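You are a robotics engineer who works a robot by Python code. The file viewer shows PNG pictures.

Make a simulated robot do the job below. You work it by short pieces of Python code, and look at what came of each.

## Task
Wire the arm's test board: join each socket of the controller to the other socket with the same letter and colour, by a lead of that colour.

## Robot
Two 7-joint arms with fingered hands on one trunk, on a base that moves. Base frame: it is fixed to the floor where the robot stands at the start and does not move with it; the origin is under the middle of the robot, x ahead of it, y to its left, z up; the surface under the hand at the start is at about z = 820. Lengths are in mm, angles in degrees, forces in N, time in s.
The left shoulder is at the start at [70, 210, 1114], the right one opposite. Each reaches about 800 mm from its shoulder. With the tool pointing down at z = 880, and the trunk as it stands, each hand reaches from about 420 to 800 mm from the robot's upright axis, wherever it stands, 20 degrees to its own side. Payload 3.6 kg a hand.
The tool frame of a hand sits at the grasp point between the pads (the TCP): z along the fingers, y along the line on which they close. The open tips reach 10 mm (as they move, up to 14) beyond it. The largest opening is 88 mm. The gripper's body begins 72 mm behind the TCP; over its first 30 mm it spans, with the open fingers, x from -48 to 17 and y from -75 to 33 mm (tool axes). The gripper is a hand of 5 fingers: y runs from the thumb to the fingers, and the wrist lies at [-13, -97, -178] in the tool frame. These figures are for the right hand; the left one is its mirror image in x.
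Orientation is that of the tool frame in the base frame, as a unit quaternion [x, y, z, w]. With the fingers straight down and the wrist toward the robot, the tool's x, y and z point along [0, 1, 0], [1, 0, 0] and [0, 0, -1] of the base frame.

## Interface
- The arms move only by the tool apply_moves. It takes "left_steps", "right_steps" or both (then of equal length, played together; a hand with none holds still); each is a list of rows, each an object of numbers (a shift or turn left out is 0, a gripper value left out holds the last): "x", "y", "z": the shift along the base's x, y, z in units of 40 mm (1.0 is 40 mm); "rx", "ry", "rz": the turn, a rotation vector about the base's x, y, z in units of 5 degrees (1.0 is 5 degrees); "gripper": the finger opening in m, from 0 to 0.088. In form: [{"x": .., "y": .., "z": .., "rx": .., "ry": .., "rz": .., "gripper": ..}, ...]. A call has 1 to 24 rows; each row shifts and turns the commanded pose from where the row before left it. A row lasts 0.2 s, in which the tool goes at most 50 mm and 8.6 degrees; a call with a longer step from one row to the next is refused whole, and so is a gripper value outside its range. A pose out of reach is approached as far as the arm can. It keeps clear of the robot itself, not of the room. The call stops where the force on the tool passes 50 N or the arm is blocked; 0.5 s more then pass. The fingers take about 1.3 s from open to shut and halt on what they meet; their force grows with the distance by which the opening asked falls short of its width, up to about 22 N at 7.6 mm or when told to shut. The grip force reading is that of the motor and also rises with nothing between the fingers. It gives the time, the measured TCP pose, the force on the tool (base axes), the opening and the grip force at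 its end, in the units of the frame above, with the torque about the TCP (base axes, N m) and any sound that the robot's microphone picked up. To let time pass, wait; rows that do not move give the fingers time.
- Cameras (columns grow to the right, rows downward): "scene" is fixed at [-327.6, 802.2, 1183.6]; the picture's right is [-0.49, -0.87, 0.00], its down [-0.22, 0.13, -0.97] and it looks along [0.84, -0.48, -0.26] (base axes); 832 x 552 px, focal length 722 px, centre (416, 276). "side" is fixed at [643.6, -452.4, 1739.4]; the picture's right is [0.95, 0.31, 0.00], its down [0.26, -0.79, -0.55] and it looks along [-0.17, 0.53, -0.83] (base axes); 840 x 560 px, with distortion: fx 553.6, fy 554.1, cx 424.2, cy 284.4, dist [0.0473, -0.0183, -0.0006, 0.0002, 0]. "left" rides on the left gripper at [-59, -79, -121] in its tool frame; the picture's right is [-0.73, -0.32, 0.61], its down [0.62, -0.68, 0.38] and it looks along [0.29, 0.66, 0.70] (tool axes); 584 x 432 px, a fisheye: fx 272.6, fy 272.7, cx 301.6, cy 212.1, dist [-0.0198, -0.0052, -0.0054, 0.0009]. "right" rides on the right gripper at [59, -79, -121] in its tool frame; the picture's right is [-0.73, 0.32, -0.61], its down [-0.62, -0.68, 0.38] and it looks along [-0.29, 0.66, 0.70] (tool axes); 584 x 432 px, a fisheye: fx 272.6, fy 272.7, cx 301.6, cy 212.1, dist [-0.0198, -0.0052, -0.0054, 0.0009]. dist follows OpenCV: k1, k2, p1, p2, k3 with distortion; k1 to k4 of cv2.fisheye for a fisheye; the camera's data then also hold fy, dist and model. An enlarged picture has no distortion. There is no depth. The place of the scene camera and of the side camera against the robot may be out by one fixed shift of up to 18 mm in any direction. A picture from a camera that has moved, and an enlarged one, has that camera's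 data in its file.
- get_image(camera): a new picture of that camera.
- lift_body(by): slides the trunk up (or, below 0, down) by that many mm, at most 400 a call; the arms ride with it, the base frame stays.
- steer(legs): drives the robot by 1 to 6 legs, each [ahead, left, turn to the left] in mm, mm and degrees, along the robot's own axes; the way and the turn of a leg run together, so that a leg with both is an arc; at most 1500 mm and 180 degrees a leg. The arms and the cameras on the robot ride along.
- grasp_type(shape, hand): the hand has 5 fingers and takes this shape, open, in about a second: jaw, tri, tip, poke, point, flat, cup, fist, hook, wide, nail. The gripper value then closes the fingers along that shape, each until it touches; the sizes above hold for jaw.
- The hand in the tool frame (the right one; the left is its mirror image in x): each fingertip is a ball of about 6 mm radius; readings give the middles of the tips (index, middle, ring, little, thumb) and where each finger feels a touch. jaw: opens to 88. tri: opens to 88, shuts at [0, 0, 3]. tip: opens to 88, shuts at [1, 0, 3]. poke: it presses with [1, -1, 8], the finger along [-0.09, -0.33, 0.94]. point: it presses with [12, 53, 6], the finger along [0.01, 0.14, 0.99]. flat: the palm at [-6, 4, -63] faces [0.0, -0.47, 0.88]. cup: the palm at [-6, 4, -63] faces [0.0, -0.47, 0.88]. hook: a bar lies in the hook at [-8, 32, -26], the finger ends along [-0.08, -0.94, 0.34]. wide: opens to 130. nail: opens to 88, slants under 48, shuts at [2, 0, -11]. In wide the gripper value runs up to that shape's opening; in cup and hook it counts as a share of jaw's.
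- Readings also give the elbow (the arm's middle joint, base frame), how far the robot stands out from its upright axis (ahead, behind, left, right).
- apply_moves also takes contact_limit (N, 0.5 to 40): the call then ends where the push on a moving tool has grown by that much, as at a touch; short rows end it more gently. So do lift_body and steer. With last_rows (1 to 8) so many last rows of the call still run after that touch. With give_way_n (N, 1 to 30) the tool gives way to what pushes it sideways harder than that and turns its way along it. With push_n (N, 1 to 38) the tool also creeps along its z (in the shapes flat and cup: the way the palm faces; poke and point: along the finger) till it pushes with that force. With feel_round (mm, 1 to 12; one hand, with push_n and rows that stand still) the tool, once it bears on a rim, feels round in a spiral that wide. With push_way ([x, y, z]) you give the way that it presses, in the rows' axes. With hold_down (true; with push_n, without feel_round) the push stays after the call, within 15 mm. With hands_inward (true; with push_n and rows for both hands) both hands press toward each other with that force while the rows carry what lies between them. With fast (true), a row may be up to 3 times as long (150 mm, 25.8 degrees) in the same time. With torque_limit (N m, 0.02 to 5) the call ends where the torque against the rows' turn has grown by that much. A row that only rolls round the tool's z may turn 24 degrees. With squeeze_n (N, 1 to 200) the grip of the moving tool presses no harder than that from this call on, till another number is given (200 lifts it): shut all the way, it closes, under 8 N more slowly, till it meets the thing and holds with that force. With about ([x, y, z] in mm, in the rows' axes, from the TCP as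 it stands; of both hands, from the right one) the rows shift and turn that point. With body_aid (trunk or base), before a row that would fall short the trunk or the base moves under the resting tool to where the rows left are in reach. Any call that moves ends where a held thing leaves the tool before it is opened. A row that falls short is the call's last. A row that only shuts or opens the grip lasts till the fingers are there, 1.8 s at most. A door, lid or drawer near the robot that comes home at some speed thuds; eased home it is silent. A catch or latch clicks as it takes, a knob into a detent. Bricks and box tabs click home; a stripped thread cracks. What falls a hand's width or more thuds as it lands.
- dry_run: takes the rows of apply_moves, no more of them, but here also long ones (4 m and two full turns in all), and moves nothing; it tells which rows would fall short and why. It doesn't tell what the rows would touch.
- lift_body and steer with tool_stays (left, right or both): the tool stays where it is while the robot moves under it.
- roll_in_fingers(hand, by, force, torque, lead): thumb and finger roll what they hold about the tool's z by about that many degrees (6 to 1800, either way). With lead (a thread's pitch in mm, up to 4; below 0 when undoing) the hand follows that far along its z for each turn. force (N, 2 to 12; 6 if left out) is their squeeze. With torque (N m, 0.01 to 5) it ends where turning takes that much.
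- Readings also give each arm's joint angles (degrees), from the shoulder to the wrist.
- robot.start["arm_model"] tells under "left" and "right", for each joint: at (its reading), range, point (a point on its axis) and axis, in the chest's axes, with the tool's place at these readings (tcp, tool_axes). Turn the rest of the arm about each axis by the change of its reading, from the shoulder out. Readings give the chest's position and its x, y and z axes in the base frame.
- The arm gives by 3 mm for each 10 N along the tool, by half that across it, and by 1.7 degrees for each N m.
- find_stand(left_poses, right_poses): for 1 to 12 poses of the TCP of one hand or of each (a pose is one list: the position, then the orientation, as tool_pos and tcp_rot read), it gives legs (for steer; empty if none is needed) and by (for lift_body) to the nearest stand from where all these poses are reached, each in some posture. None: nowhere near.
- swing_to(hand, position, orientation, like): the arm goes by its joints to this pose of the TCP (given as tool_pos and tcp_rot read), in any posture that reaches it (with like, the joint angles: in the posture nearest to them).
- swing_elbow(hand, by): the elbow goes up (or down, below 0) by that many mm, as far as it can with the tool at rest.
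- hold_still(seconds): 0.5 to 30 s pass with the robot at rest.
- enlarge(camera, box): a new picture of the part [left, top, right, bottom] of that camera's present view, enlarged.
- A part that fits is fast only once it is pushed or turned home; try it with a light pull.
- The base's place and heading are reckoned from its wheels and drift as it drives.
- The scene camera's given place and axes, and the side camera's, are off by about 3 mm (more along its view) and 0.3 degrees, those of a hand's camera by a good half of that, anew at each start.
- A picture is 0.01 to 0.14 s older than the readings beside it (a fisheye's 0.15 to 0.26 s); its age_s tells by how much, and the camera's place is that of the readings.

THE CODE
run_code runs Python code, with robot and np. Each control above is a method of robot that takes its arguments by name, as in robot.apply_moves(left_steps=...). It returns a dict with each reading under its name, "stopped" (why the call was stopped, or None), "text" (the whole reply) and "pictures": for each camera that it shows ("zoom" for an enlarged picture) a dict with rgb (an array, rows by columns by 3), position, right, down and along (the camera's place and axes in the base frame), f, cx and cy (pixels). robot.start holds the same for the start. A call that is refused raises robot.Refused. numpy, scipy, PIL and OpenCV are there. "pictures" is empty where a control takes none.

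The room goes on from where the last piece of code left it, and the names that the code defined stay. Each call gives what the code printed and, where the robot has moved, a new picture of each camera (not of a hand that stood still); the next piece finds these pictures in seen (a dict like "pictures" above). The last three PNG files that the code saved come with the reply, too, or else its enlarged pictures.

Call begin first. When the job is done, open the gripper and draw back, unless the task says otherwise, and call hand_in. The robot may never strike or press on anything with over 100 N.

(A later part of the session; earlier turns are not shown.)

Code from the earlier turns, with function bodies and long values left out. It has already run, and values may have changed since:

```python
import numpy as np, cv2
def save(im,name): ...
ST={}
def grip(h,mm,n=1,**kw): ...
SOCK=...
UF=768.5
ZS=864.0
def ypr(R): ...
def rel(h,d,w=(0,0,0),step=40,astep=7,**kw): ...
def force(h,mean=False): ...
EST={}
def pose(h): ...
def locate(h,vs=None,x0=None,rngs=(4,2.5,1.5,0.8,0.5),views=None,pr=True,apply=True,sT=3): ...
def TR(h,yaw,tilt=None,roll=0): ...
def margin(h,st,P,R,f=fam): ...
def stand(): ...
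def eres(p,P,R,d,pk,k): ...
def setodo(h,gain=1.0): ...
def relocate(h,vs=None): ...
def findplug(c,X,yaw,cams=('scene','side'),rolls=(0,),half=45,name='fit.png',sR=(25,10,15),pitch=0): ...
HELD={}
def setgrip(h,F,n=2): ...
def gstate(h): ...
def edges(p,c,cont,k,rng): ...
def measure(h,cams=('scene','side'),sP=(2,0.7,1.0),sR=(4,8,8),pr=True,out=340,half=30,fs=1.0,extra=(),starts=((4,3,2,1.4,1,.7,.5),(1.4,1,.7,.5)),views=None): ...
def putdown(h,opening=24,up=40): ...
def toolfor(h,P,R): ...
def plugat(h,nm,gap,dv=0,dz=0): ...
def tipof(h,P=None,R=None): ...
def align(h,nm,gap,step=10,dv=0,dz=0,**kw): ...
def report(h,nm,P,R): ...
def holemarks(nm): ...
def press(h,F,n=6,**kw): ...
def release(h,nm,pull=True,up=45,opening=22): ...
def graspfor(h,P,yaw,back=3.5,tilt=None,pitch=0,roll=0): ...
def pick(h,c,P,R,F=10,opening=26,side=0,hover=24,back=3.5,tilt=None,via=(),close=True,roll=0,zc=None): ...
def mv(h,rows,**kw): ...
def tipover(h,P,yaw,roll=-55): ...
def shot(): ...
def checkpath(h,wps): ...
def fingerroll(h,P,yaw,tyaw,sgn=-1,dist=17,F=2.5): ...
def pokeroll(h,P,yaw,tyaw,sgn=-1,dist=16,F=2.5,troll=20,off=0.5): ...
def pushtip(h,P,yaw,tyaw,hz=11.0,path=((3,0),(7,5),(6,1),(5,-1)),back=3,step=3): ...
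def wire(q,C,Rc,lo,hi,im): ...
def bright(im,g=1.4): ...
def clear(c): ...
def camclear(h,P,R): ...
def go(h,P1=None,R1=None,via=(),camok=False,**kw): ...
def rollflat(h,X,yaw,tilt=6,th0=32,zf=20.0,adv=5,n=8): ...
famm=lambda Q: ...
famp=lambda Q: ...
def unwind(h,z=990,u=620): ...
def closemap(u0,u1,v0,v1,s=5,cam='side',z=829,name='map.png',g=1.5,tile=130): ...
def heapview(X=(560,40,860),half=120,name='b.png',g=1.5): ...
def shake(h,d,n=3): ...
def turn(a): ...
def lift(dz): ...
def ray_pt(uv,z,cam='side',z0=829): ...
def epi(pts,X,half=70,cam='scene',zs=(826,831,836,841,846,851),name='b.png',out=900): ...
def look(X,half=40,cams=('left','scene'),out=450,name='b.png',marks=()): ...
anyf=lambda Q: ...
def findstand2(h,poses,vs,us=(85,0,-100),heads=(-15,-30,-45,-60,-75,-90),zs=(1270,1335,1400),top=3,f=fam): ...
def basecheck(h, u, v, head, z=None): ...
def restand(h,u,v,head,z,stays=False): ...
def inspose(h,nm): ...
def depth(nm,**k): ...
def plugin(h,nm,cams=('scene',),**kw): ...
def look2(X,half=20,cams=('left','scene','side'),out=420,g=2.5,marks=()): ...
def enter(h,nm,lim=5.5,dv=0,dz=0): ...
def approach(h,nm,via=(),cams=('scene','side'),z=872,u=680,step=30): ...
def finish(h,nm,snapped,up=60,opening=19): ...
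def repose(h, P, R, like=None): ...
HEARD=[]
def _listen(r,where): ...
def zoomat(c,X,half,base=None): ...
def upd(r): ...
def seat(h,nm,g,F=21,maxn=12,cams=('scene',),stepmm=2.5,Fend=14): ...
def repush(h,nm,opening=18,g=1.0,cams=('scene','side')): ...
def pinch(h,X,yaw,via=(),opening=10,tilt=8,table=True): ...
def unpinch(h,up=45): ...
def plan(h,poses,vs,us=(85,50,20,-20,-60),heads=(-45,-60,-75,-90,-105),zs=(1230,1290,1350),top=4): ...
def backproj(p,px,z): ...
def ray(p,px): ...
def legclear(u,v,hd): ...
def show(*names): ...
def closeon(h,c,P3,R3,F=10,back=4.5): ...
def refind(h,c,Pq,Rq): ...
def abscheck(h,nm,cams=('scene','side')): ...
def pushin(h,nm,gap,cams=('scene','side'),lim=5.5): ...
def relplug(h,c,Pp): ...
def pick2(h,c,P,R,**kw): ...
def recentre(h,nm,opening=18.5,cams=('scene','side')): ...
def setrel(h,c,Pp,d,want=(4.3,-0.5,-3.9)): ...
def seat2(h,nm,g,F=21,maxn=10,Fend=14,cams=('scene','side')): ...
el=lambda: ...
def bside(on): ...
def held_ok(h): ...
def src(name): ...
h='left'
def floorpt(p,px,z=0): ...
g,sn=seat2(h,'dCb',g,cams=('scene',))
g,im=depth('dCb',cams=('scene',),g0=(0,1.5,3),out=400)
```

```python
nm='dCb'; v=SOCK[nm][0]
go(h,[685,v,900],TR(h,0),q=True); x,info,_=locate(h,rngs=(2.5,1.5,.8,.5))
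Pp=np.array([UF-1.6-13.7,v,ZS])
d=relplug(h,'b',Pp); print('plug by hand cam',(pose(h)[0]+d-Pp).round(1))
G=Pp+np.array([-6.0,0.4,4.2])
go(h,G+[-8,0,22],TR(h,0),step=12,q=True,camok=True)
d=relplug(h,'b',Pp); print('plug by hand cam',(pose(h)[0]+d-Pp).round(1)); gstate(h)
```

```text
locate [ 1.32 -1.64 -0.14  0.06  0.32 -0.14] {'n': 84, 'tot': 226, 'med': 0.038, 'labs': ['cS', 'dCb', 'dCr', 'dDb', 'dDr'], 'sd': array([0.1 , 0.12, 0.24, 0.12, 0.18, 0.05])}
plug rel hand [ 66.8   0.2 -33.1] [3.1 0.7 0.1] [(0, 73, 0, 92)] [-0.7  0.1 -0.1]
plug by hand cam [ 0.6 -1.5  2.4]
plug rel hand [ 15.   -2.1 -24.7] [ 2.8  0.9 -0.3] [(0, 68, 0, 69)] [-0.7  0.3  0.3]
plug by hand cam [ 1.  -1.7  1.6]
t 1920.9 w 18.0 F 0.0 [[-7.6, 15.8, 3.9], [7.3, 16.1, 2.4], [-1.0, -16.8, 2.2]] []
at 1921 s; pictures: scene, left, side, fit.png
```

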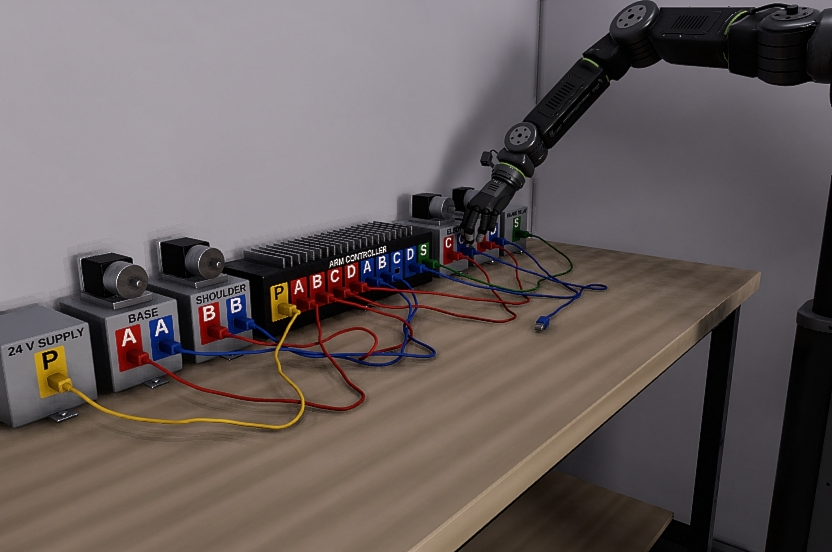

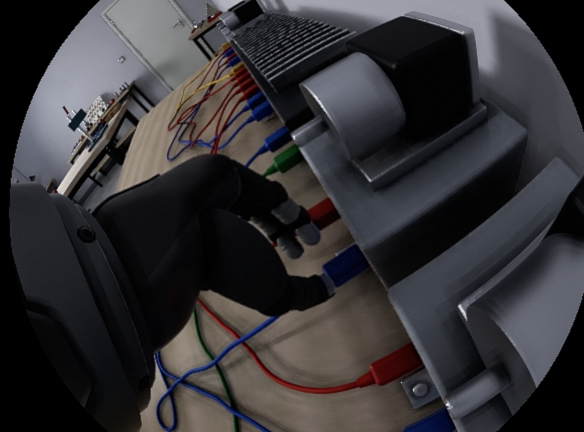

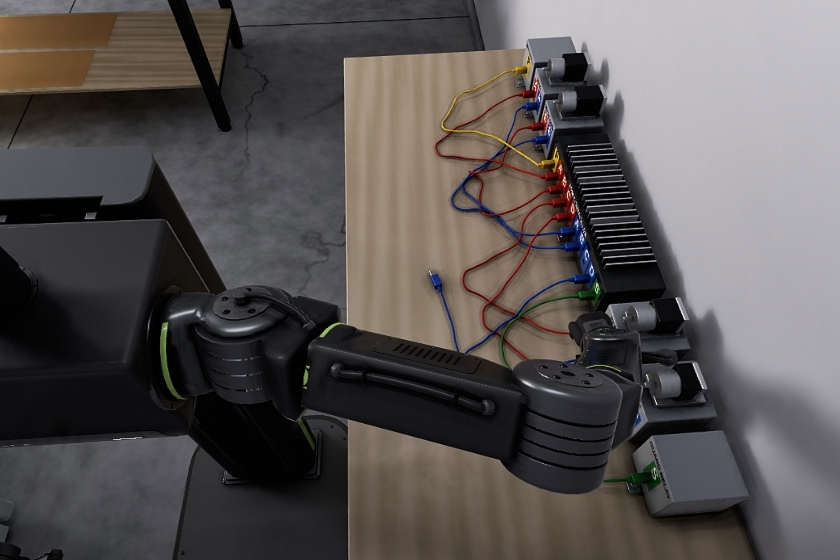

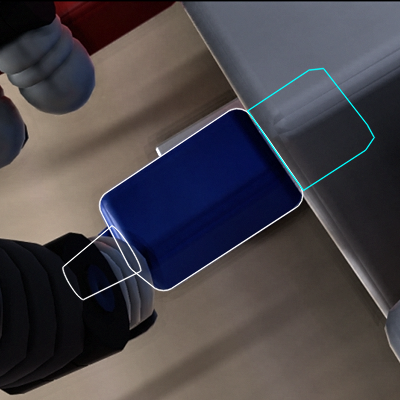

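```python
P0=pose(h)[0]; Pt=P0+d-np.array([5.2,-0.5,-4.2])+np.array([0,0.6,-0.6])
r=go(h,Pt+[-3,0,6],TR(h,0),step=3,q=True,camok=True,contact_limit=3,check=False); print(r['stopped'])
r=go(h,Pt+[-3,0,0],TR(h,0),step=2,q=True,camok=True,contact_limit=3,check=False); print(r['stopped'])
d=relplug(h,'b',Pp+[1,0,0])
d=setrel(h,'b',Pp+[1,0,0],d,want=(5.2,-0.5,-4.0))
save(look2([UF-14,v,ZS],half=35,cams=('left','scene'),out=400,g=1.8),'b.png')
```

```text
None
None
plug rel hand [ 8.8 -1.3 -4.3] [ 2.4  0.7 -0.1] [(0, 56, 0, 66)] [-0.7 -0.4 -0.4]
corr [ 3.6 -0.8 -0.3]
plug rel hand [ 5.8 -0.4 -4.2] [ 2.4  0.7 -0.1] [(0, 34, 0, 63)] [0.8 0.6 0.4]
corr [ 0.6  0.1 -0.2]
at 1924 s; pictures: scene, left, side, fit.png, b.png
```

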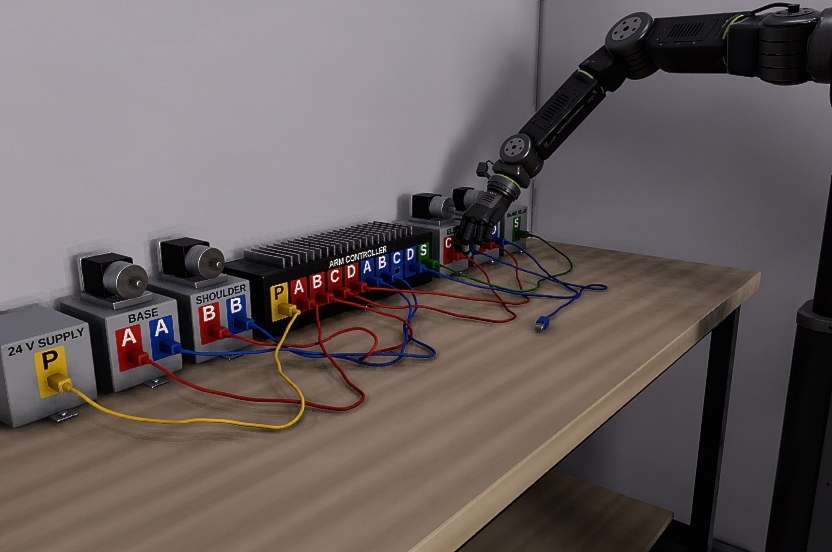

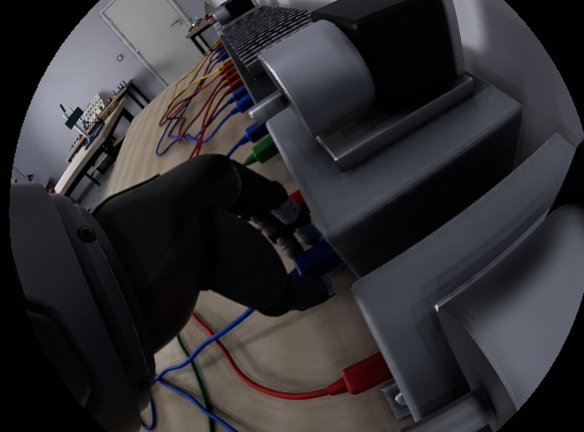

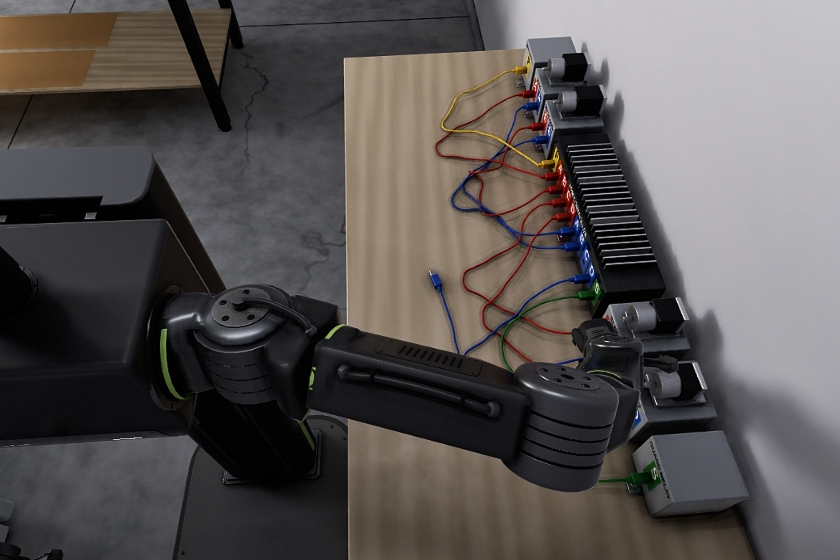

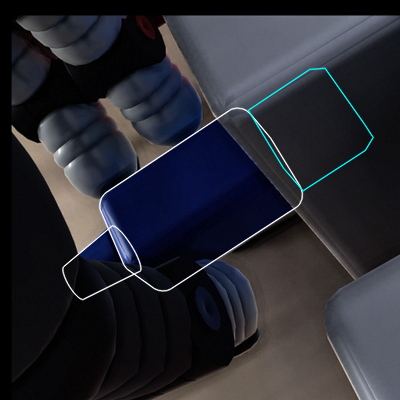

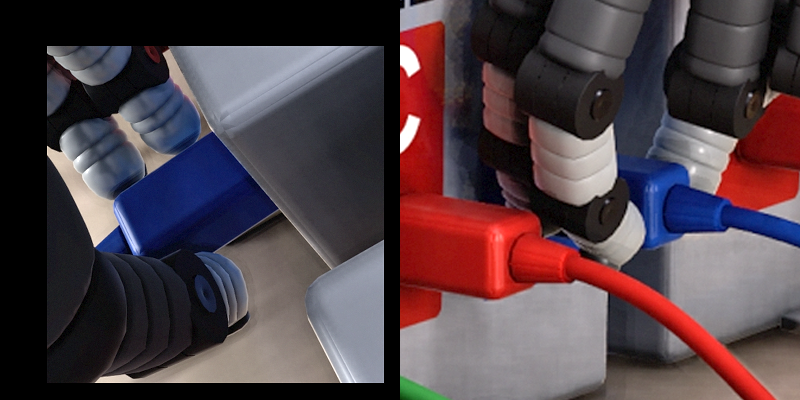

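```python
rel(h,[1.0,0,0],step=1)
g,sn2=seat2(h,nm,1.6,cams=('scene',),maxn=7); print(g,sn2,HEARD[-2:]); gstate(h); print(force(h))
```

```text
dCb gap 0.98 off [-0.1  0.4] [ 0.8 -1.9 -0.7] [(0, 23, 0, 86)]     F [-4.6  0.2  0.2]
dCb gap 0.86 off [-0.2  0.5] [ 0.8 -2.6 -0.7] [(0, 19, 0, 86)]     F [-8.3  2.  -0.5]
dCb gap 0.45 off [-0.1  0.5] [ 0.8 -2.1 -0.7] [(0, 23, 0, 86)]     F [-11.7   3.1  -0.9]
dCb gap 0.25 off [-0.2  0.6] [ 0.8 -1.9 -0.7] [(0, 26, 0, 86)]     F [-14.    3.    0.2]
dCb gap 0.39 off [-0.1  0.4] [ 0.8 -1.9 -0.9] [(0, 21, 0, 86)]     F [-12.    1.9  -0.7]
dCb gap 0.09 off [-0.1  0.5] [ 0.5 -0.6 -1.4] [(0, 55, 0, 87)]     F [-14.8   4.   -0.1]
dCb gap 0.43 off [-0.1  0.4] [ 0.7 -1.3 -1. ] [(0, 27, 0, 86)]     F [-12.5   2.2  -0.5]
0.42524549037136694 False [(1789.4, 'move', 'heard: snap'), (1909.0, 'move', 'heard: snap')]
t 1934.2 w 7.2 F 20.5 [[-6.3, 11.2, 2.9], [11.6, 10.9, 2.7], [4.3, -10.3, 2.1]] ['[[-7.4, 9.3, 4.7], [11.3, 8.2, 3.1], -, -, [5.1, -6.3, 1.5]]']
[-12.55   2.25  -0.5 ]
at 1934 s; pictures: scene, left, side, seat.png
```

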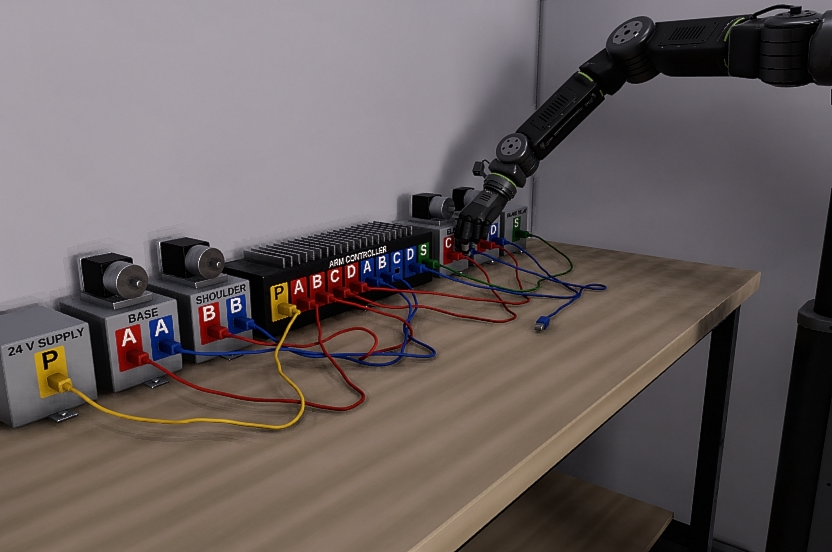

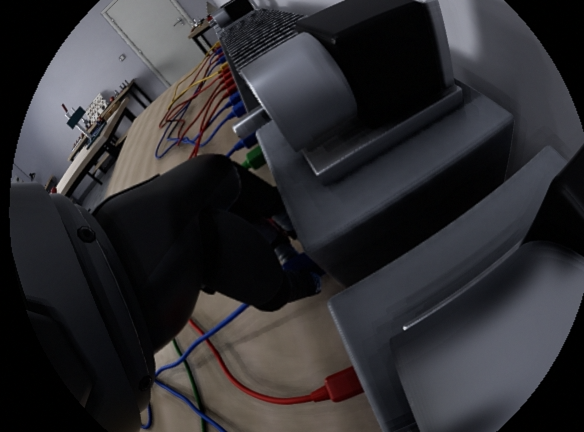

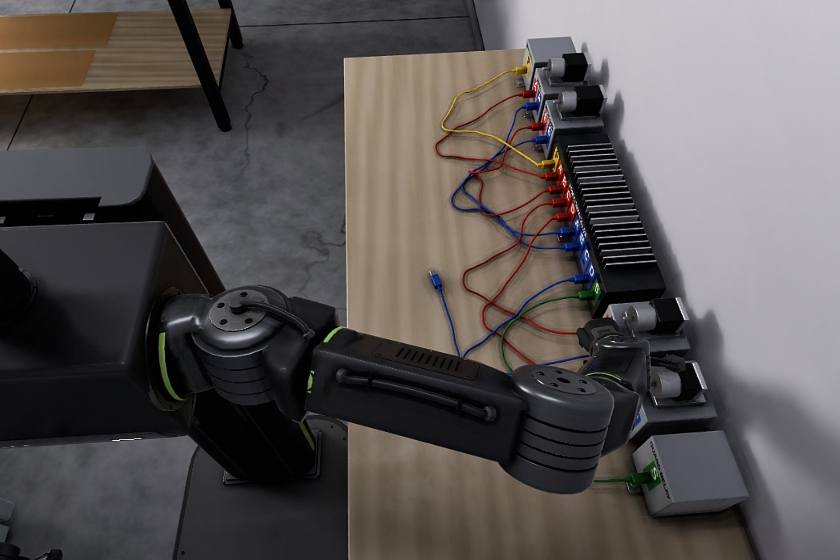

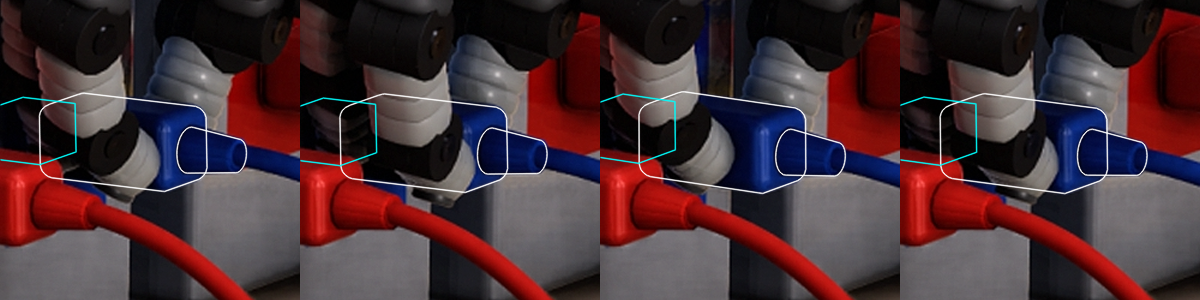

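```python
g=finish(h,'dCb',True); print(g,pose(h)[0])
go(h,[620,-270,950],TR(h,0),step=20,q=True)
g,im=depth('dCb',cams=('scene',),g0=(0,1.5,3),out=400)
Pb,Rb_,ib=findplug('b',[485,-68],112,rolls=(0,),cams=('scene','side'),sR=(15,4,4),name=None)
save(im,'done.png'); save(ib['im'],'fit.png'); print(HEARD[-2:])
```

```text
dCb gap 0.44 off [-0.1  0.3] [ 0.3 -0.  -1.5] [(0, 58, 0, 86)]
0.4365194441240874 [ 695.06 -272.6   932.56]
dCb gap 0.44 off [-0.1  0.3] [ 0.3 -0.1 -1.6] [(0, 59, 0, 85)]  plug [483.6 -72.7 829.1] [103.7  -0.3   0.9] [(0, 104, 46, 118), (1, 116, 43, 139)] [ 0.1  0.   0.1 -0.1]
[(1789.4, 'move', 'heard: snap'), (1909.0, 'move', 'heard: snap')]
at 1942 s; pictures: scene, left, side, done.png, fit.png
```

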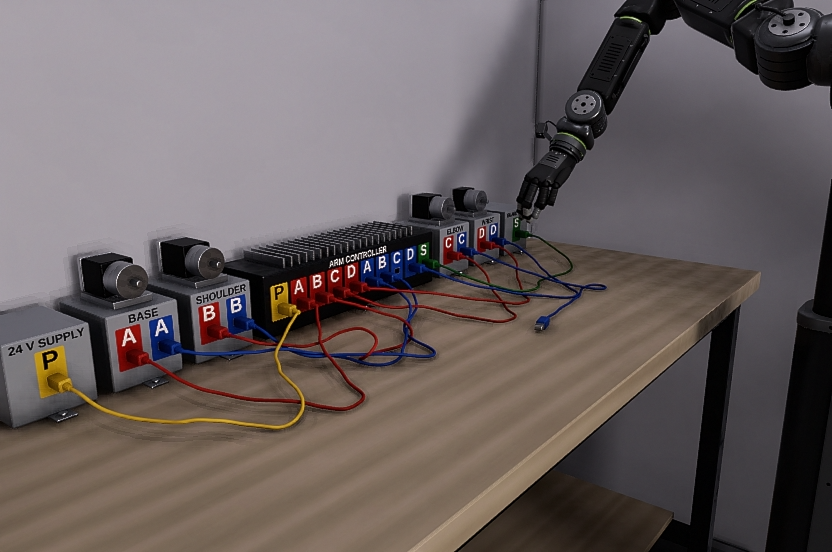

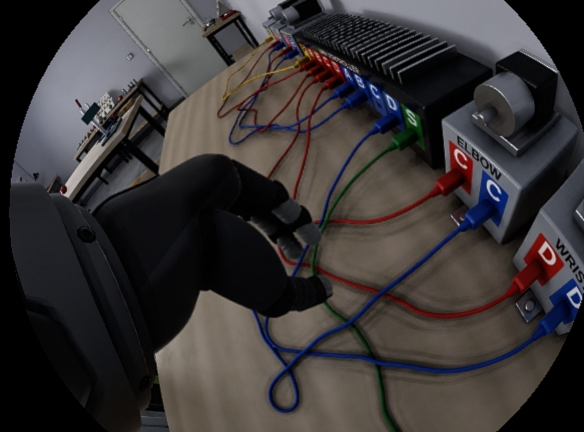

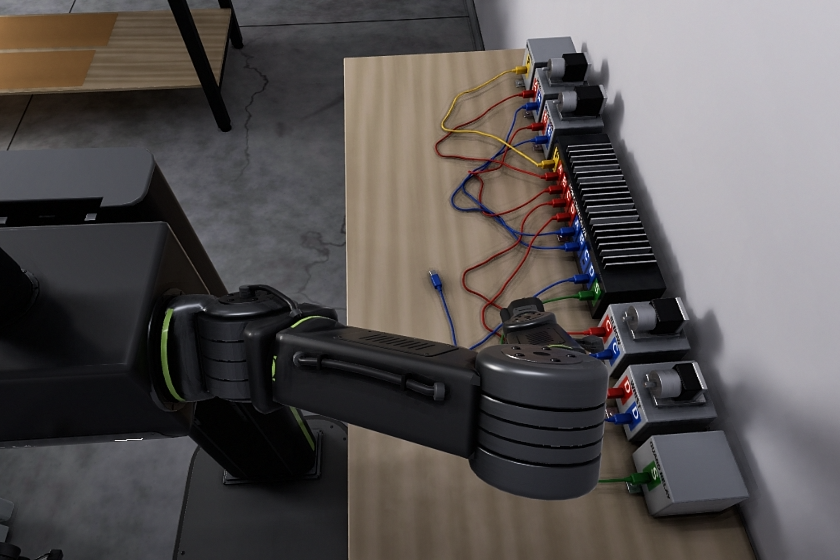

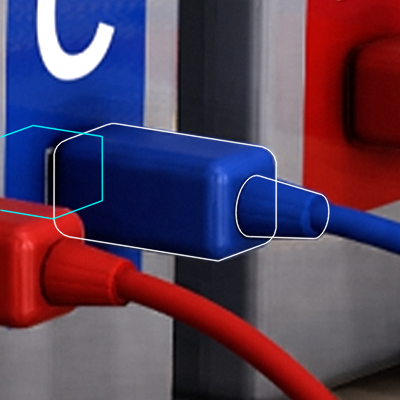

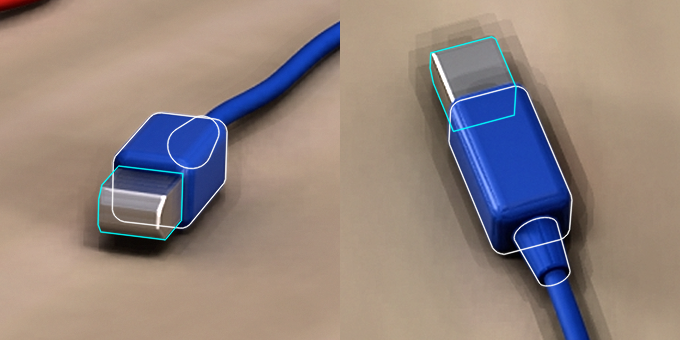

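```python
G,RG=graspfor(h,Pb,ypr(Rb_)[0],back=4.8)
ps=[(G,RG),(G+[0,0,50],RG),(np.array([560,-80,920.]),TR(h,50))]+inspose(h,'cCb')
print(plan(h,ps,vs=(-310,-280,-240,-200,-160),us=(60,45,25),heads=(-68,-75,-82,-90),zs=(1232,1290),top=6))
print([round(margin(h,stand(),*p)[0]) for p in ps])
```

```text
[(31.3, 45, -280, -75, 1232), (31.0, 60, -310, -75, 1232), (31.0, 25, -280, -68, 1232), (30.8, 25, -310, -68, 1232), (30.6, 25, -240, -75, 1232), (30.4, 45, -240, -82, 1232)]
(45, -280, -75, 1232)
[-40, -40, 44, 1, -16]
at 1942 s; pictures: none, as the robot has not moved
```

```python
restand(h,45,-280,-75,1232)
go(h,[660,-75,930],TR(h,0),step=20,q=True)
x,info,vw=relocate(h)
print(np.round(ST[h+'_joint angles']))
a=look2([UF,-74.7,ZS],half=30,cams=('left','scene'),out=400,g=1.8,marks=[np.array([UF,-74.7,ZS])]); save(a,'chk.png')
```

```text
drive None [  44.8 -280.9  -75.1]
stand [  45. -281.  -75. 1227.] hand [581. -70. 950.]
locate [ 1.55 -0.45 -0.18  0.23  0.12 -0.05] {'n': 149, 'tot': 362, 'med': 0.095, 'labs': ['cAb', 'cBb', 'cCb', 'cCr', 'cDb', 'cDr', 'cS', 'dCr'], 'sd': array([0.12, 0.16, 0.2 , 0.1 , 0.09, 0.03])}
[133.  53. 104. 111.  10.  -4. -97.]
at 1945 s; pictures: scene, right, left, side, chk.png
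```

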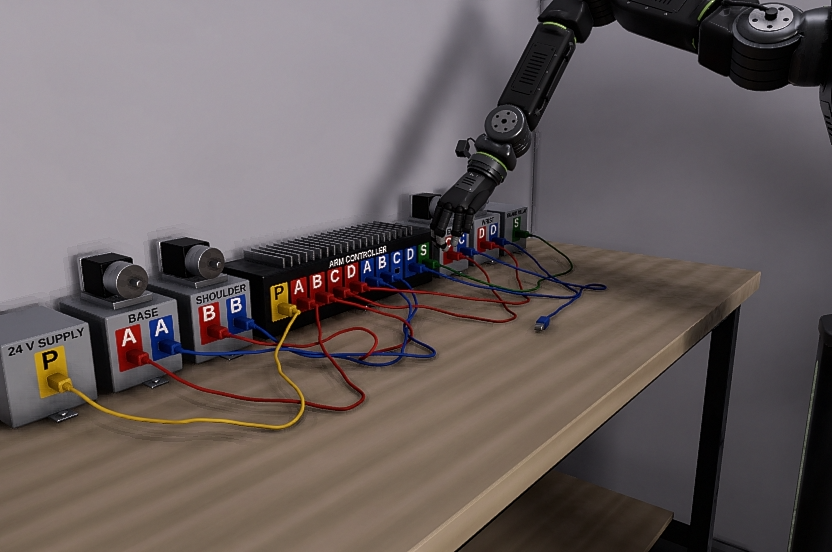

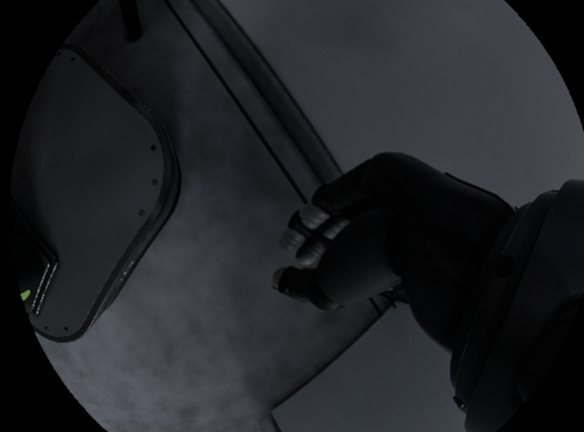

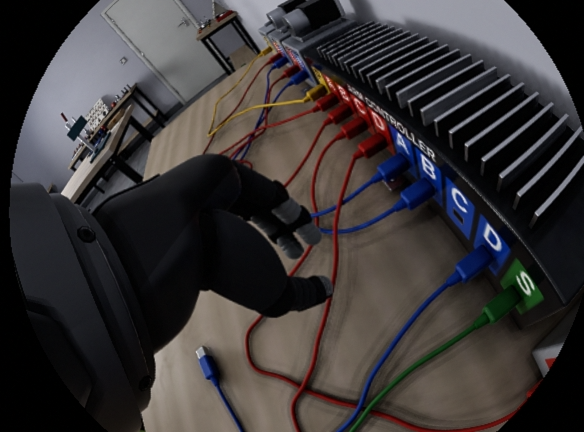

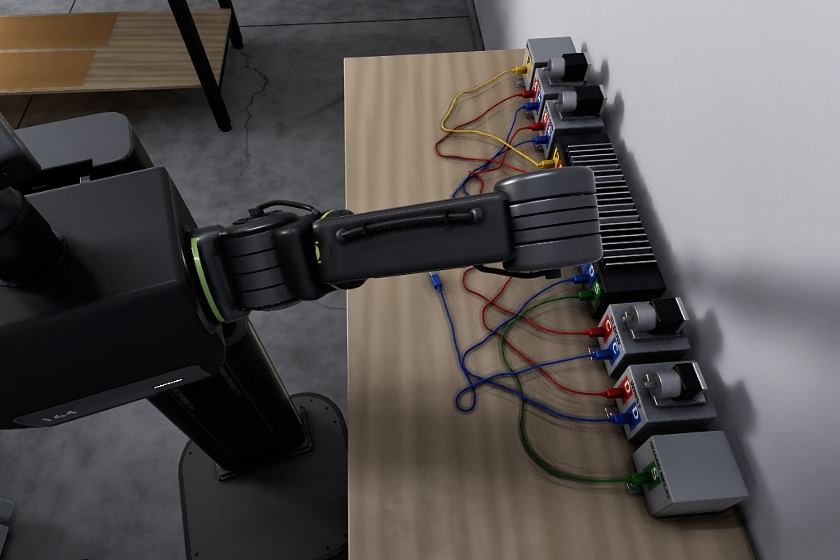

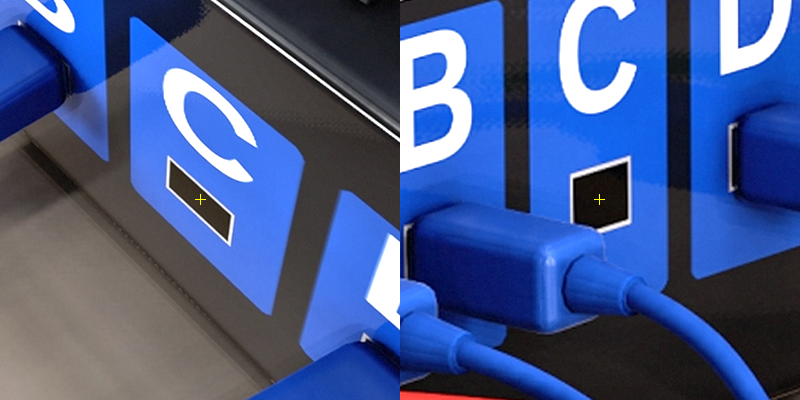

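```python
closemap(420,700,-400,-60,s=2.4,name='map.png')
grip(h,26)
go(h,G+[0,0,45],RG,via=[(np.array([570,-75,930.]),TR(h,45)),(np.array([490,-77,915.]),TR(h,95))],step=22,q=True)
print(np.round(ST[h+'_joint angles']))
res=refind(h,'b',Pb+[0,0,1.4],Rb_)
```

```text
[113.  66. 113. 104.  41.  53. -41.]
refind [ 1.2 -2.5  0. ] [104.3  -0.8   0.3] [(0, 97, 53, 109)]
at 1950 s; pictures: scene, left, side, map.png, b.png
```

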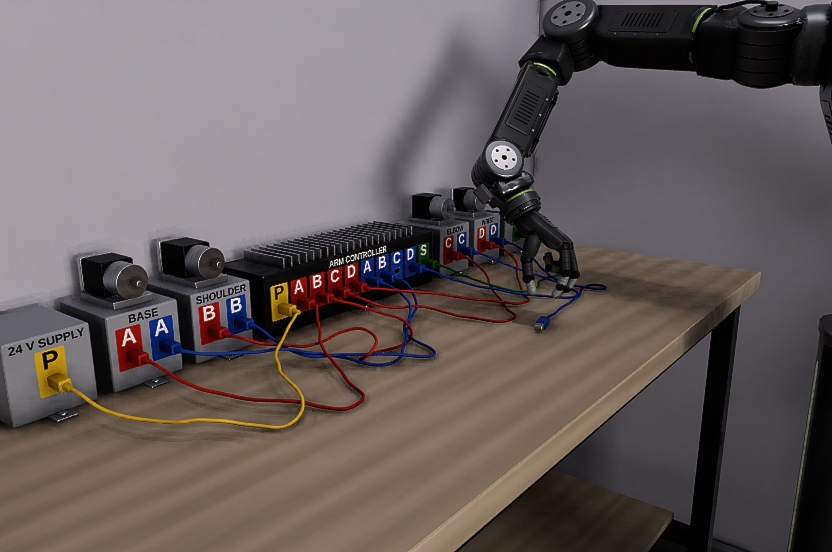

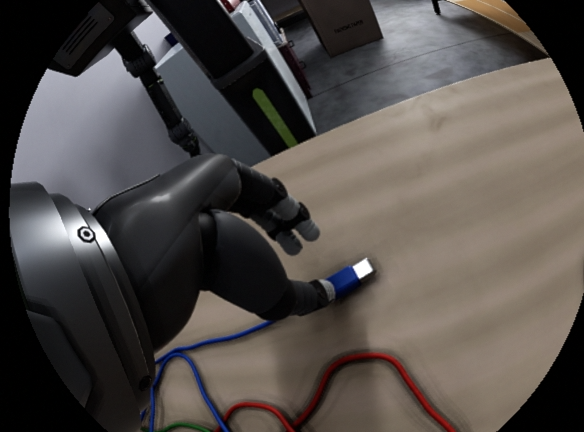

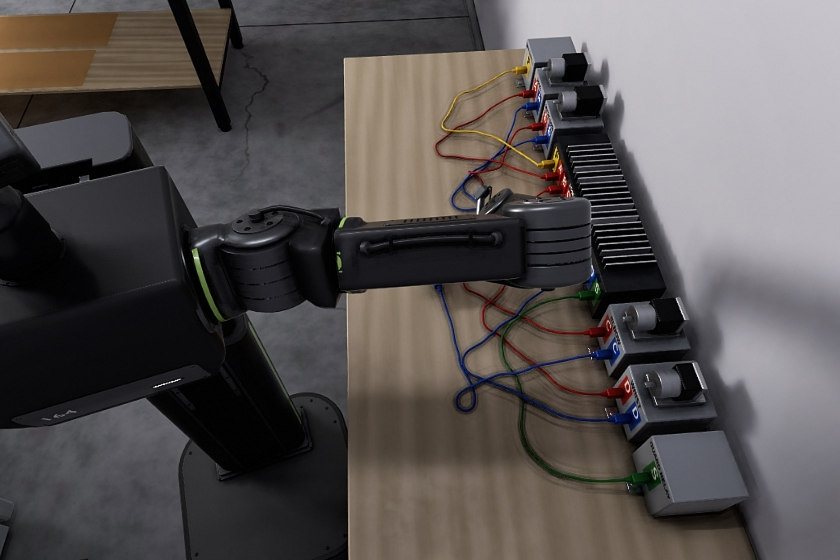

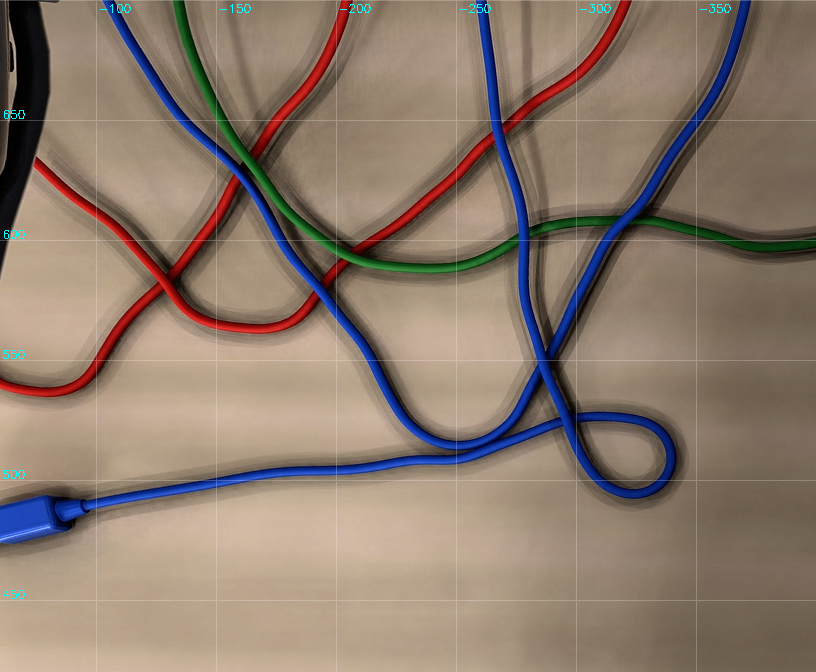

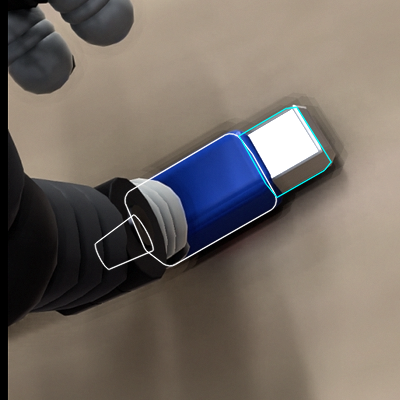

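```python
pick2(h,'b',res[0],res[1],F=10,opening=25,back=5.0)
rel(h,[0,0,22],step=6); held_ok(h); gstate(h)
P,R,i1=measure(h,cams=('scene',),out=350,sP=(3,1,1.5),sR=(8,15,10)); save(i1['im'],'held.png')
```

```text
hover fit [ 0.9  1.4 -0.1] [104.6  -2.1   1. ] [(0, 89, 38, 125)]
STOPPED: stopped in row 9 (left hand): touch
touch z 835.1 ['left_touch: [-, [11.2, 17.3, 9.6], -, -, -]']
low fit [-0.3  0.5  0.6] [(0, 99, 41, 153)]
t 1956.6 w 9.5 F 10.2 [[-7.4, 10.1, 4.4], [7.1, 11.6, 3.0], [-0.1, -11.5, 2.1]] ['[[-6.5, 7.1, 3.8], [6.9, 8.5, 3.4], -, -, [0.2, -7.6, 2.8]]']
t 1957.9 w 9.7 F 10.4 [[-7.7, 9.3, 3.8], [8.1, 11.1, 3.1], [1.1, -12.2, 1.1]] ['[[-7.6, 5.5, 2.4], [7.9, 7.9, 2.4], -, -, [-0.2, -8.4, 2.4]]']
held [485.7 -73.9 852.1] [98.4 -0.3 -1.6] | in hand [ 3.9 -0.9 -5.9] [-6.5 -0.2 -1.6] [(0, 108, 56, 122), (1, 60, 18, 115)] sd [0.1 0.3 0.5 1.7 0.3 0.2] [ 0.  -0.2]
at 1958 s; pictures: scene, left, side, fit.png, held.png
```

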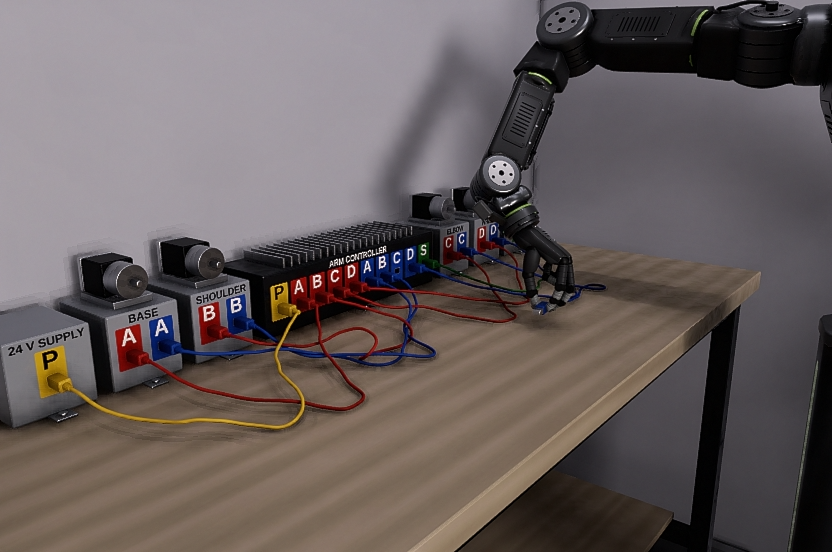

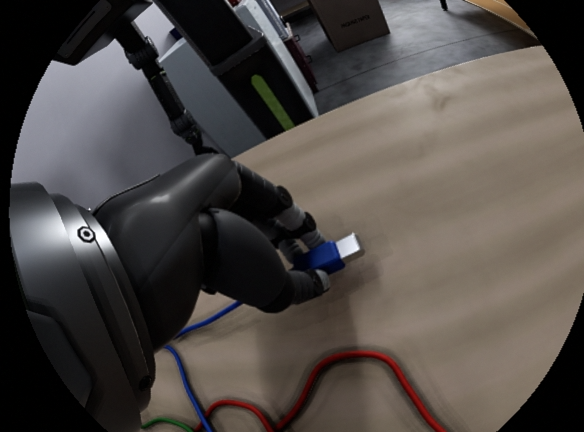

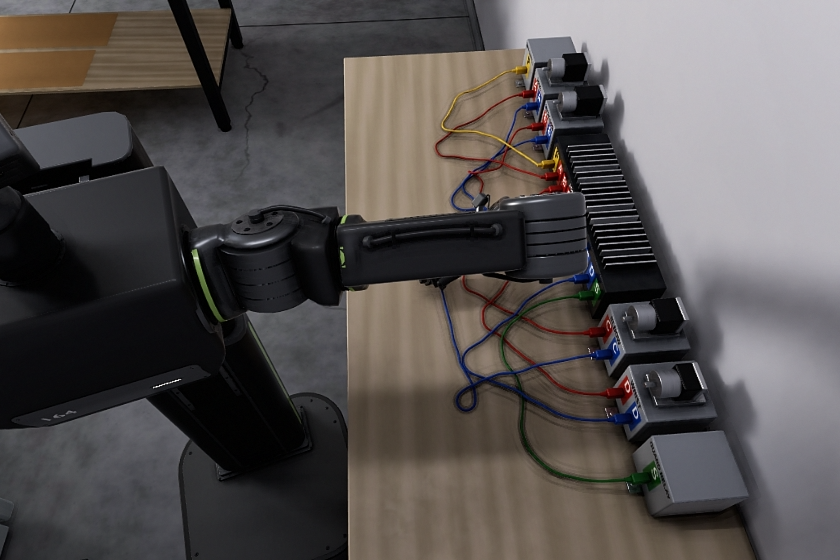

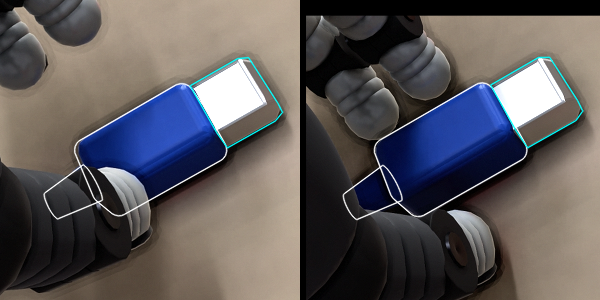

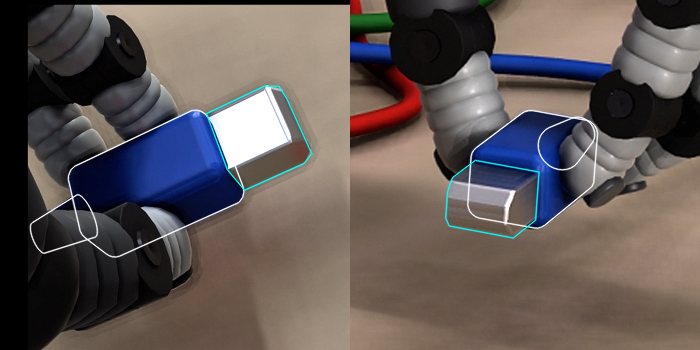

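```python
putdown(h,opening=25,up=40)
Pb,Rb_,ib=findplug('b',[485.5,-74],99,rolls=(0,),cams=('scene','side'),sR=(15,4,4),name='held.png')
```

```text
STOPPED: stopped in row 12 (left hand): touch
down at [486.  -76.5 835.7]
plug [485.6 -71.9 829.3] [98.5 -0.  -0.3] [(0, 103, 44, 116), (1, 27, 0, 140)] [ 0.1  0.   0.1 -0. ]
at 1965 s; pictures: scene, left, side, held.png
```

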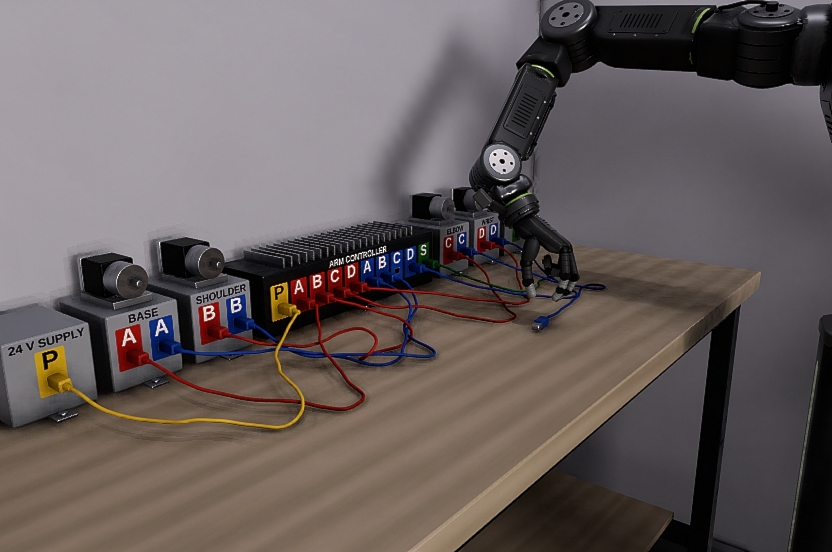

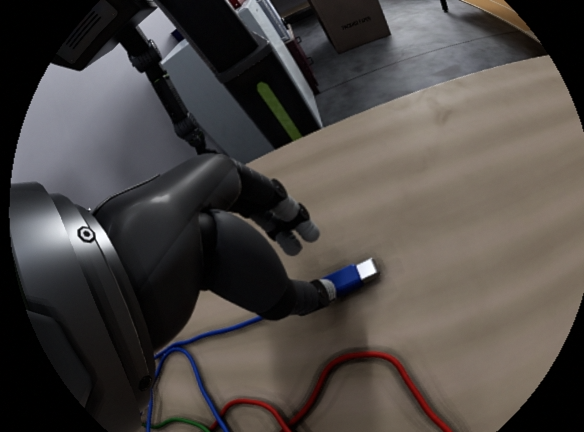

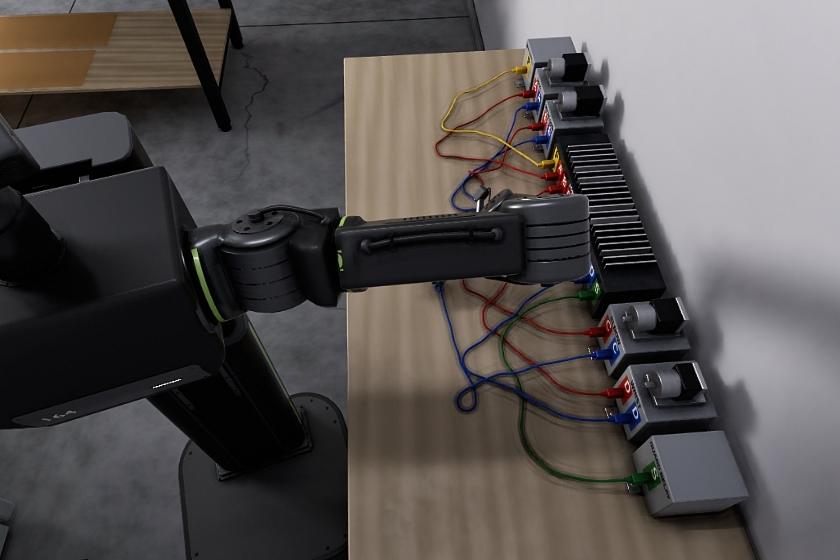

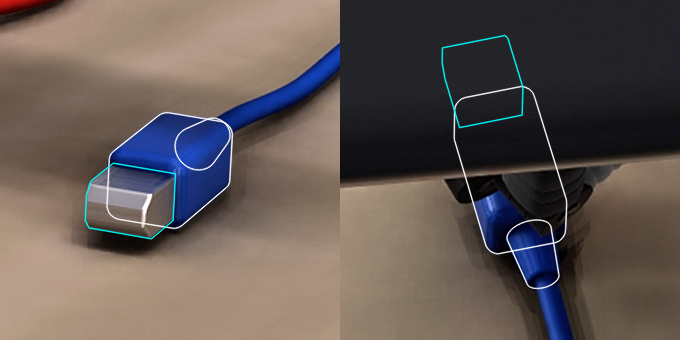

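```python
res=refind(h,'b',Pb+[0,0,1.4],Rb_)
pick(h,'b',res[0],res[1],F=10,opening=25,back=4.2,close=False)
rel(h,[0,0,-0.5],step=1)
setgrip(h,10); gstate(h)
rel(h,[0,0,22],step=6); held_ok(h); gstate(h)
P,R,i1=measure(h,cams=('scene',),out=350,sP=(3,1,1.5),sR=(8,15,10)); save(i1['im'],'held.png')
```

```text
refind [-0.  -0.1  0. ] [98.9 -0.7 -1.1] [(0, 101, 48, 117)]
hover fit [ 1.3 -0.1 -0.1] [98.7 -1.9 -0.2] [(0, 89, 41, 118)]
STOPPED: stopped in row 8 (left hand): touch
touch z 836.3 ['left_touch: [-, [12.5, 16.8, 10.4], -, -, -]']
low fit [ 0.  -0.8  0.6] [(0, 88, 44, 141)]
t 1972.4 w 11.0 F 9.9 [[-7.5, 10.4, 4.1], [7.3, 12.3, 2.9], [0.2, -12.1, 1.8]] ['[[-7.4, 6.7, 2.1], [8.0, 8.3, 4.6], -, -, [0.0, -7.8, 1.9]]']
t 1973.8 w 10.5 F 10.2 [[-7.5, 10.4, 4.1], [6.6, 10.9, 3.3], [0.2, -12.1, 1.8]] ['[[-7.2, 6.2, 2.6], [7.9, 6.8, 4.0], -, -, [0.1, -8.1, 1.6]]']
held [487.3 -72.4 851.2] [94.2 -1.4 -1.9] | in hand [ 4.4 -0.3 -5.9] [-4.8 -1.5 -1.8] [(0, 96, 51, 121), (1, 59, 18, 118)] sd [0.1 0.4 0.6 1.5 0.3 0.2] [ 0.5 -0.7]
at 1974 s; pictures: scene, left, side, b.png, fit.png, held.png
```

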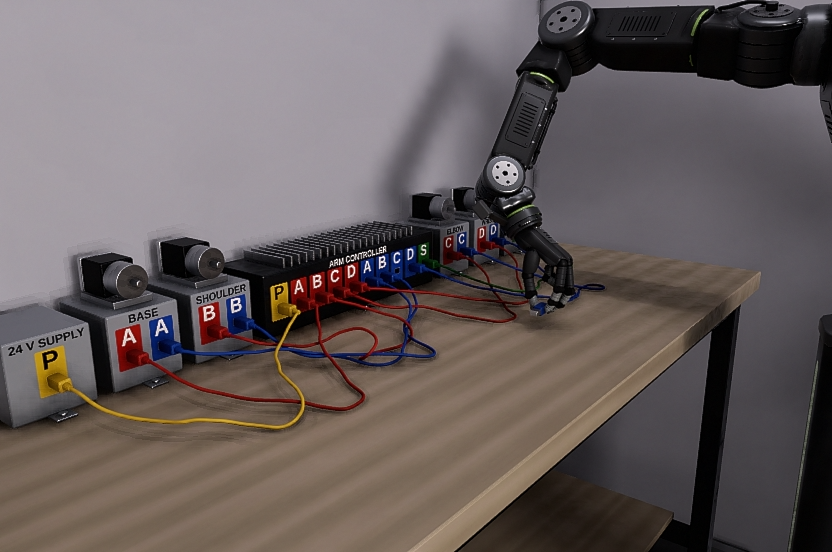

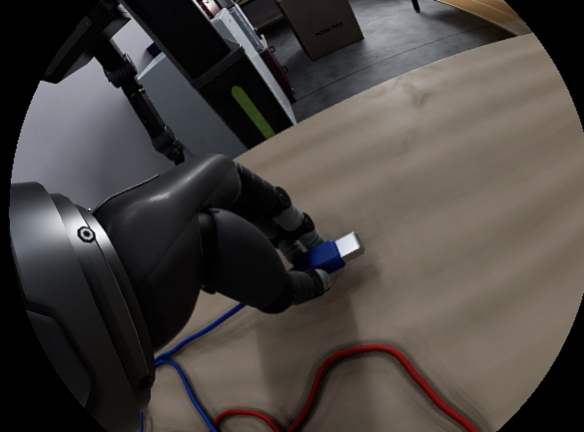

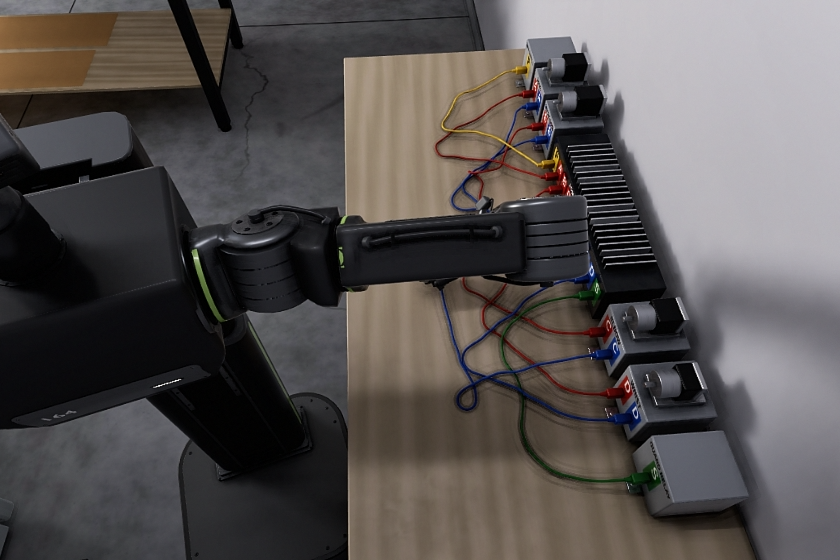

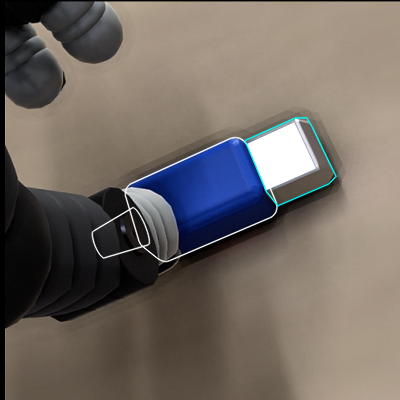

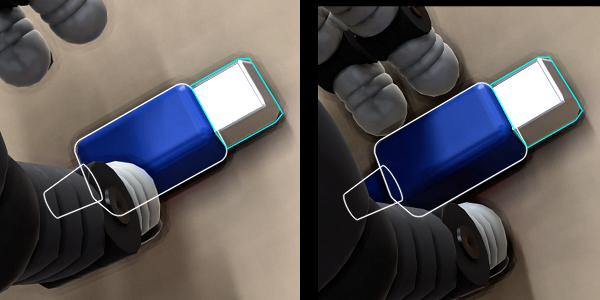

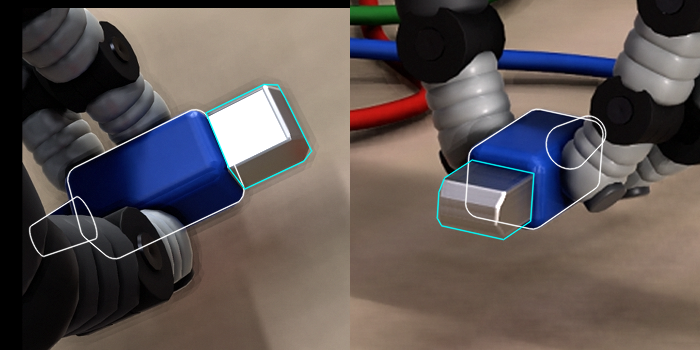

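```python
go(h,[520,-80,885],TR(h,75),step=10,astep=3,q=True); held_ok(h)
go(h,[580,-85,893],TR(h,30),step=10,astep=3,q=True); held_ok(h); gstate(h)
print(np.round(ST[h+'_joint angles']),force(h))
```

```text
t 1979.7 w 11.3 F 10.4 [[-8.2, 9.9, 3.6], [6.6, 10.9, 3.3], [0.2, -12.1, 1.8]] ['[[-7.1, 5.6, 3.2], [6.9, 7.0, 3.9], -, -, [-0.4, -8.3, 1.7]]']
[116.  52. 118. 115.  16.   9. -71.] [0.98 0.58 0.2 ]
at 1980 s; pictures: scene, left, side
```

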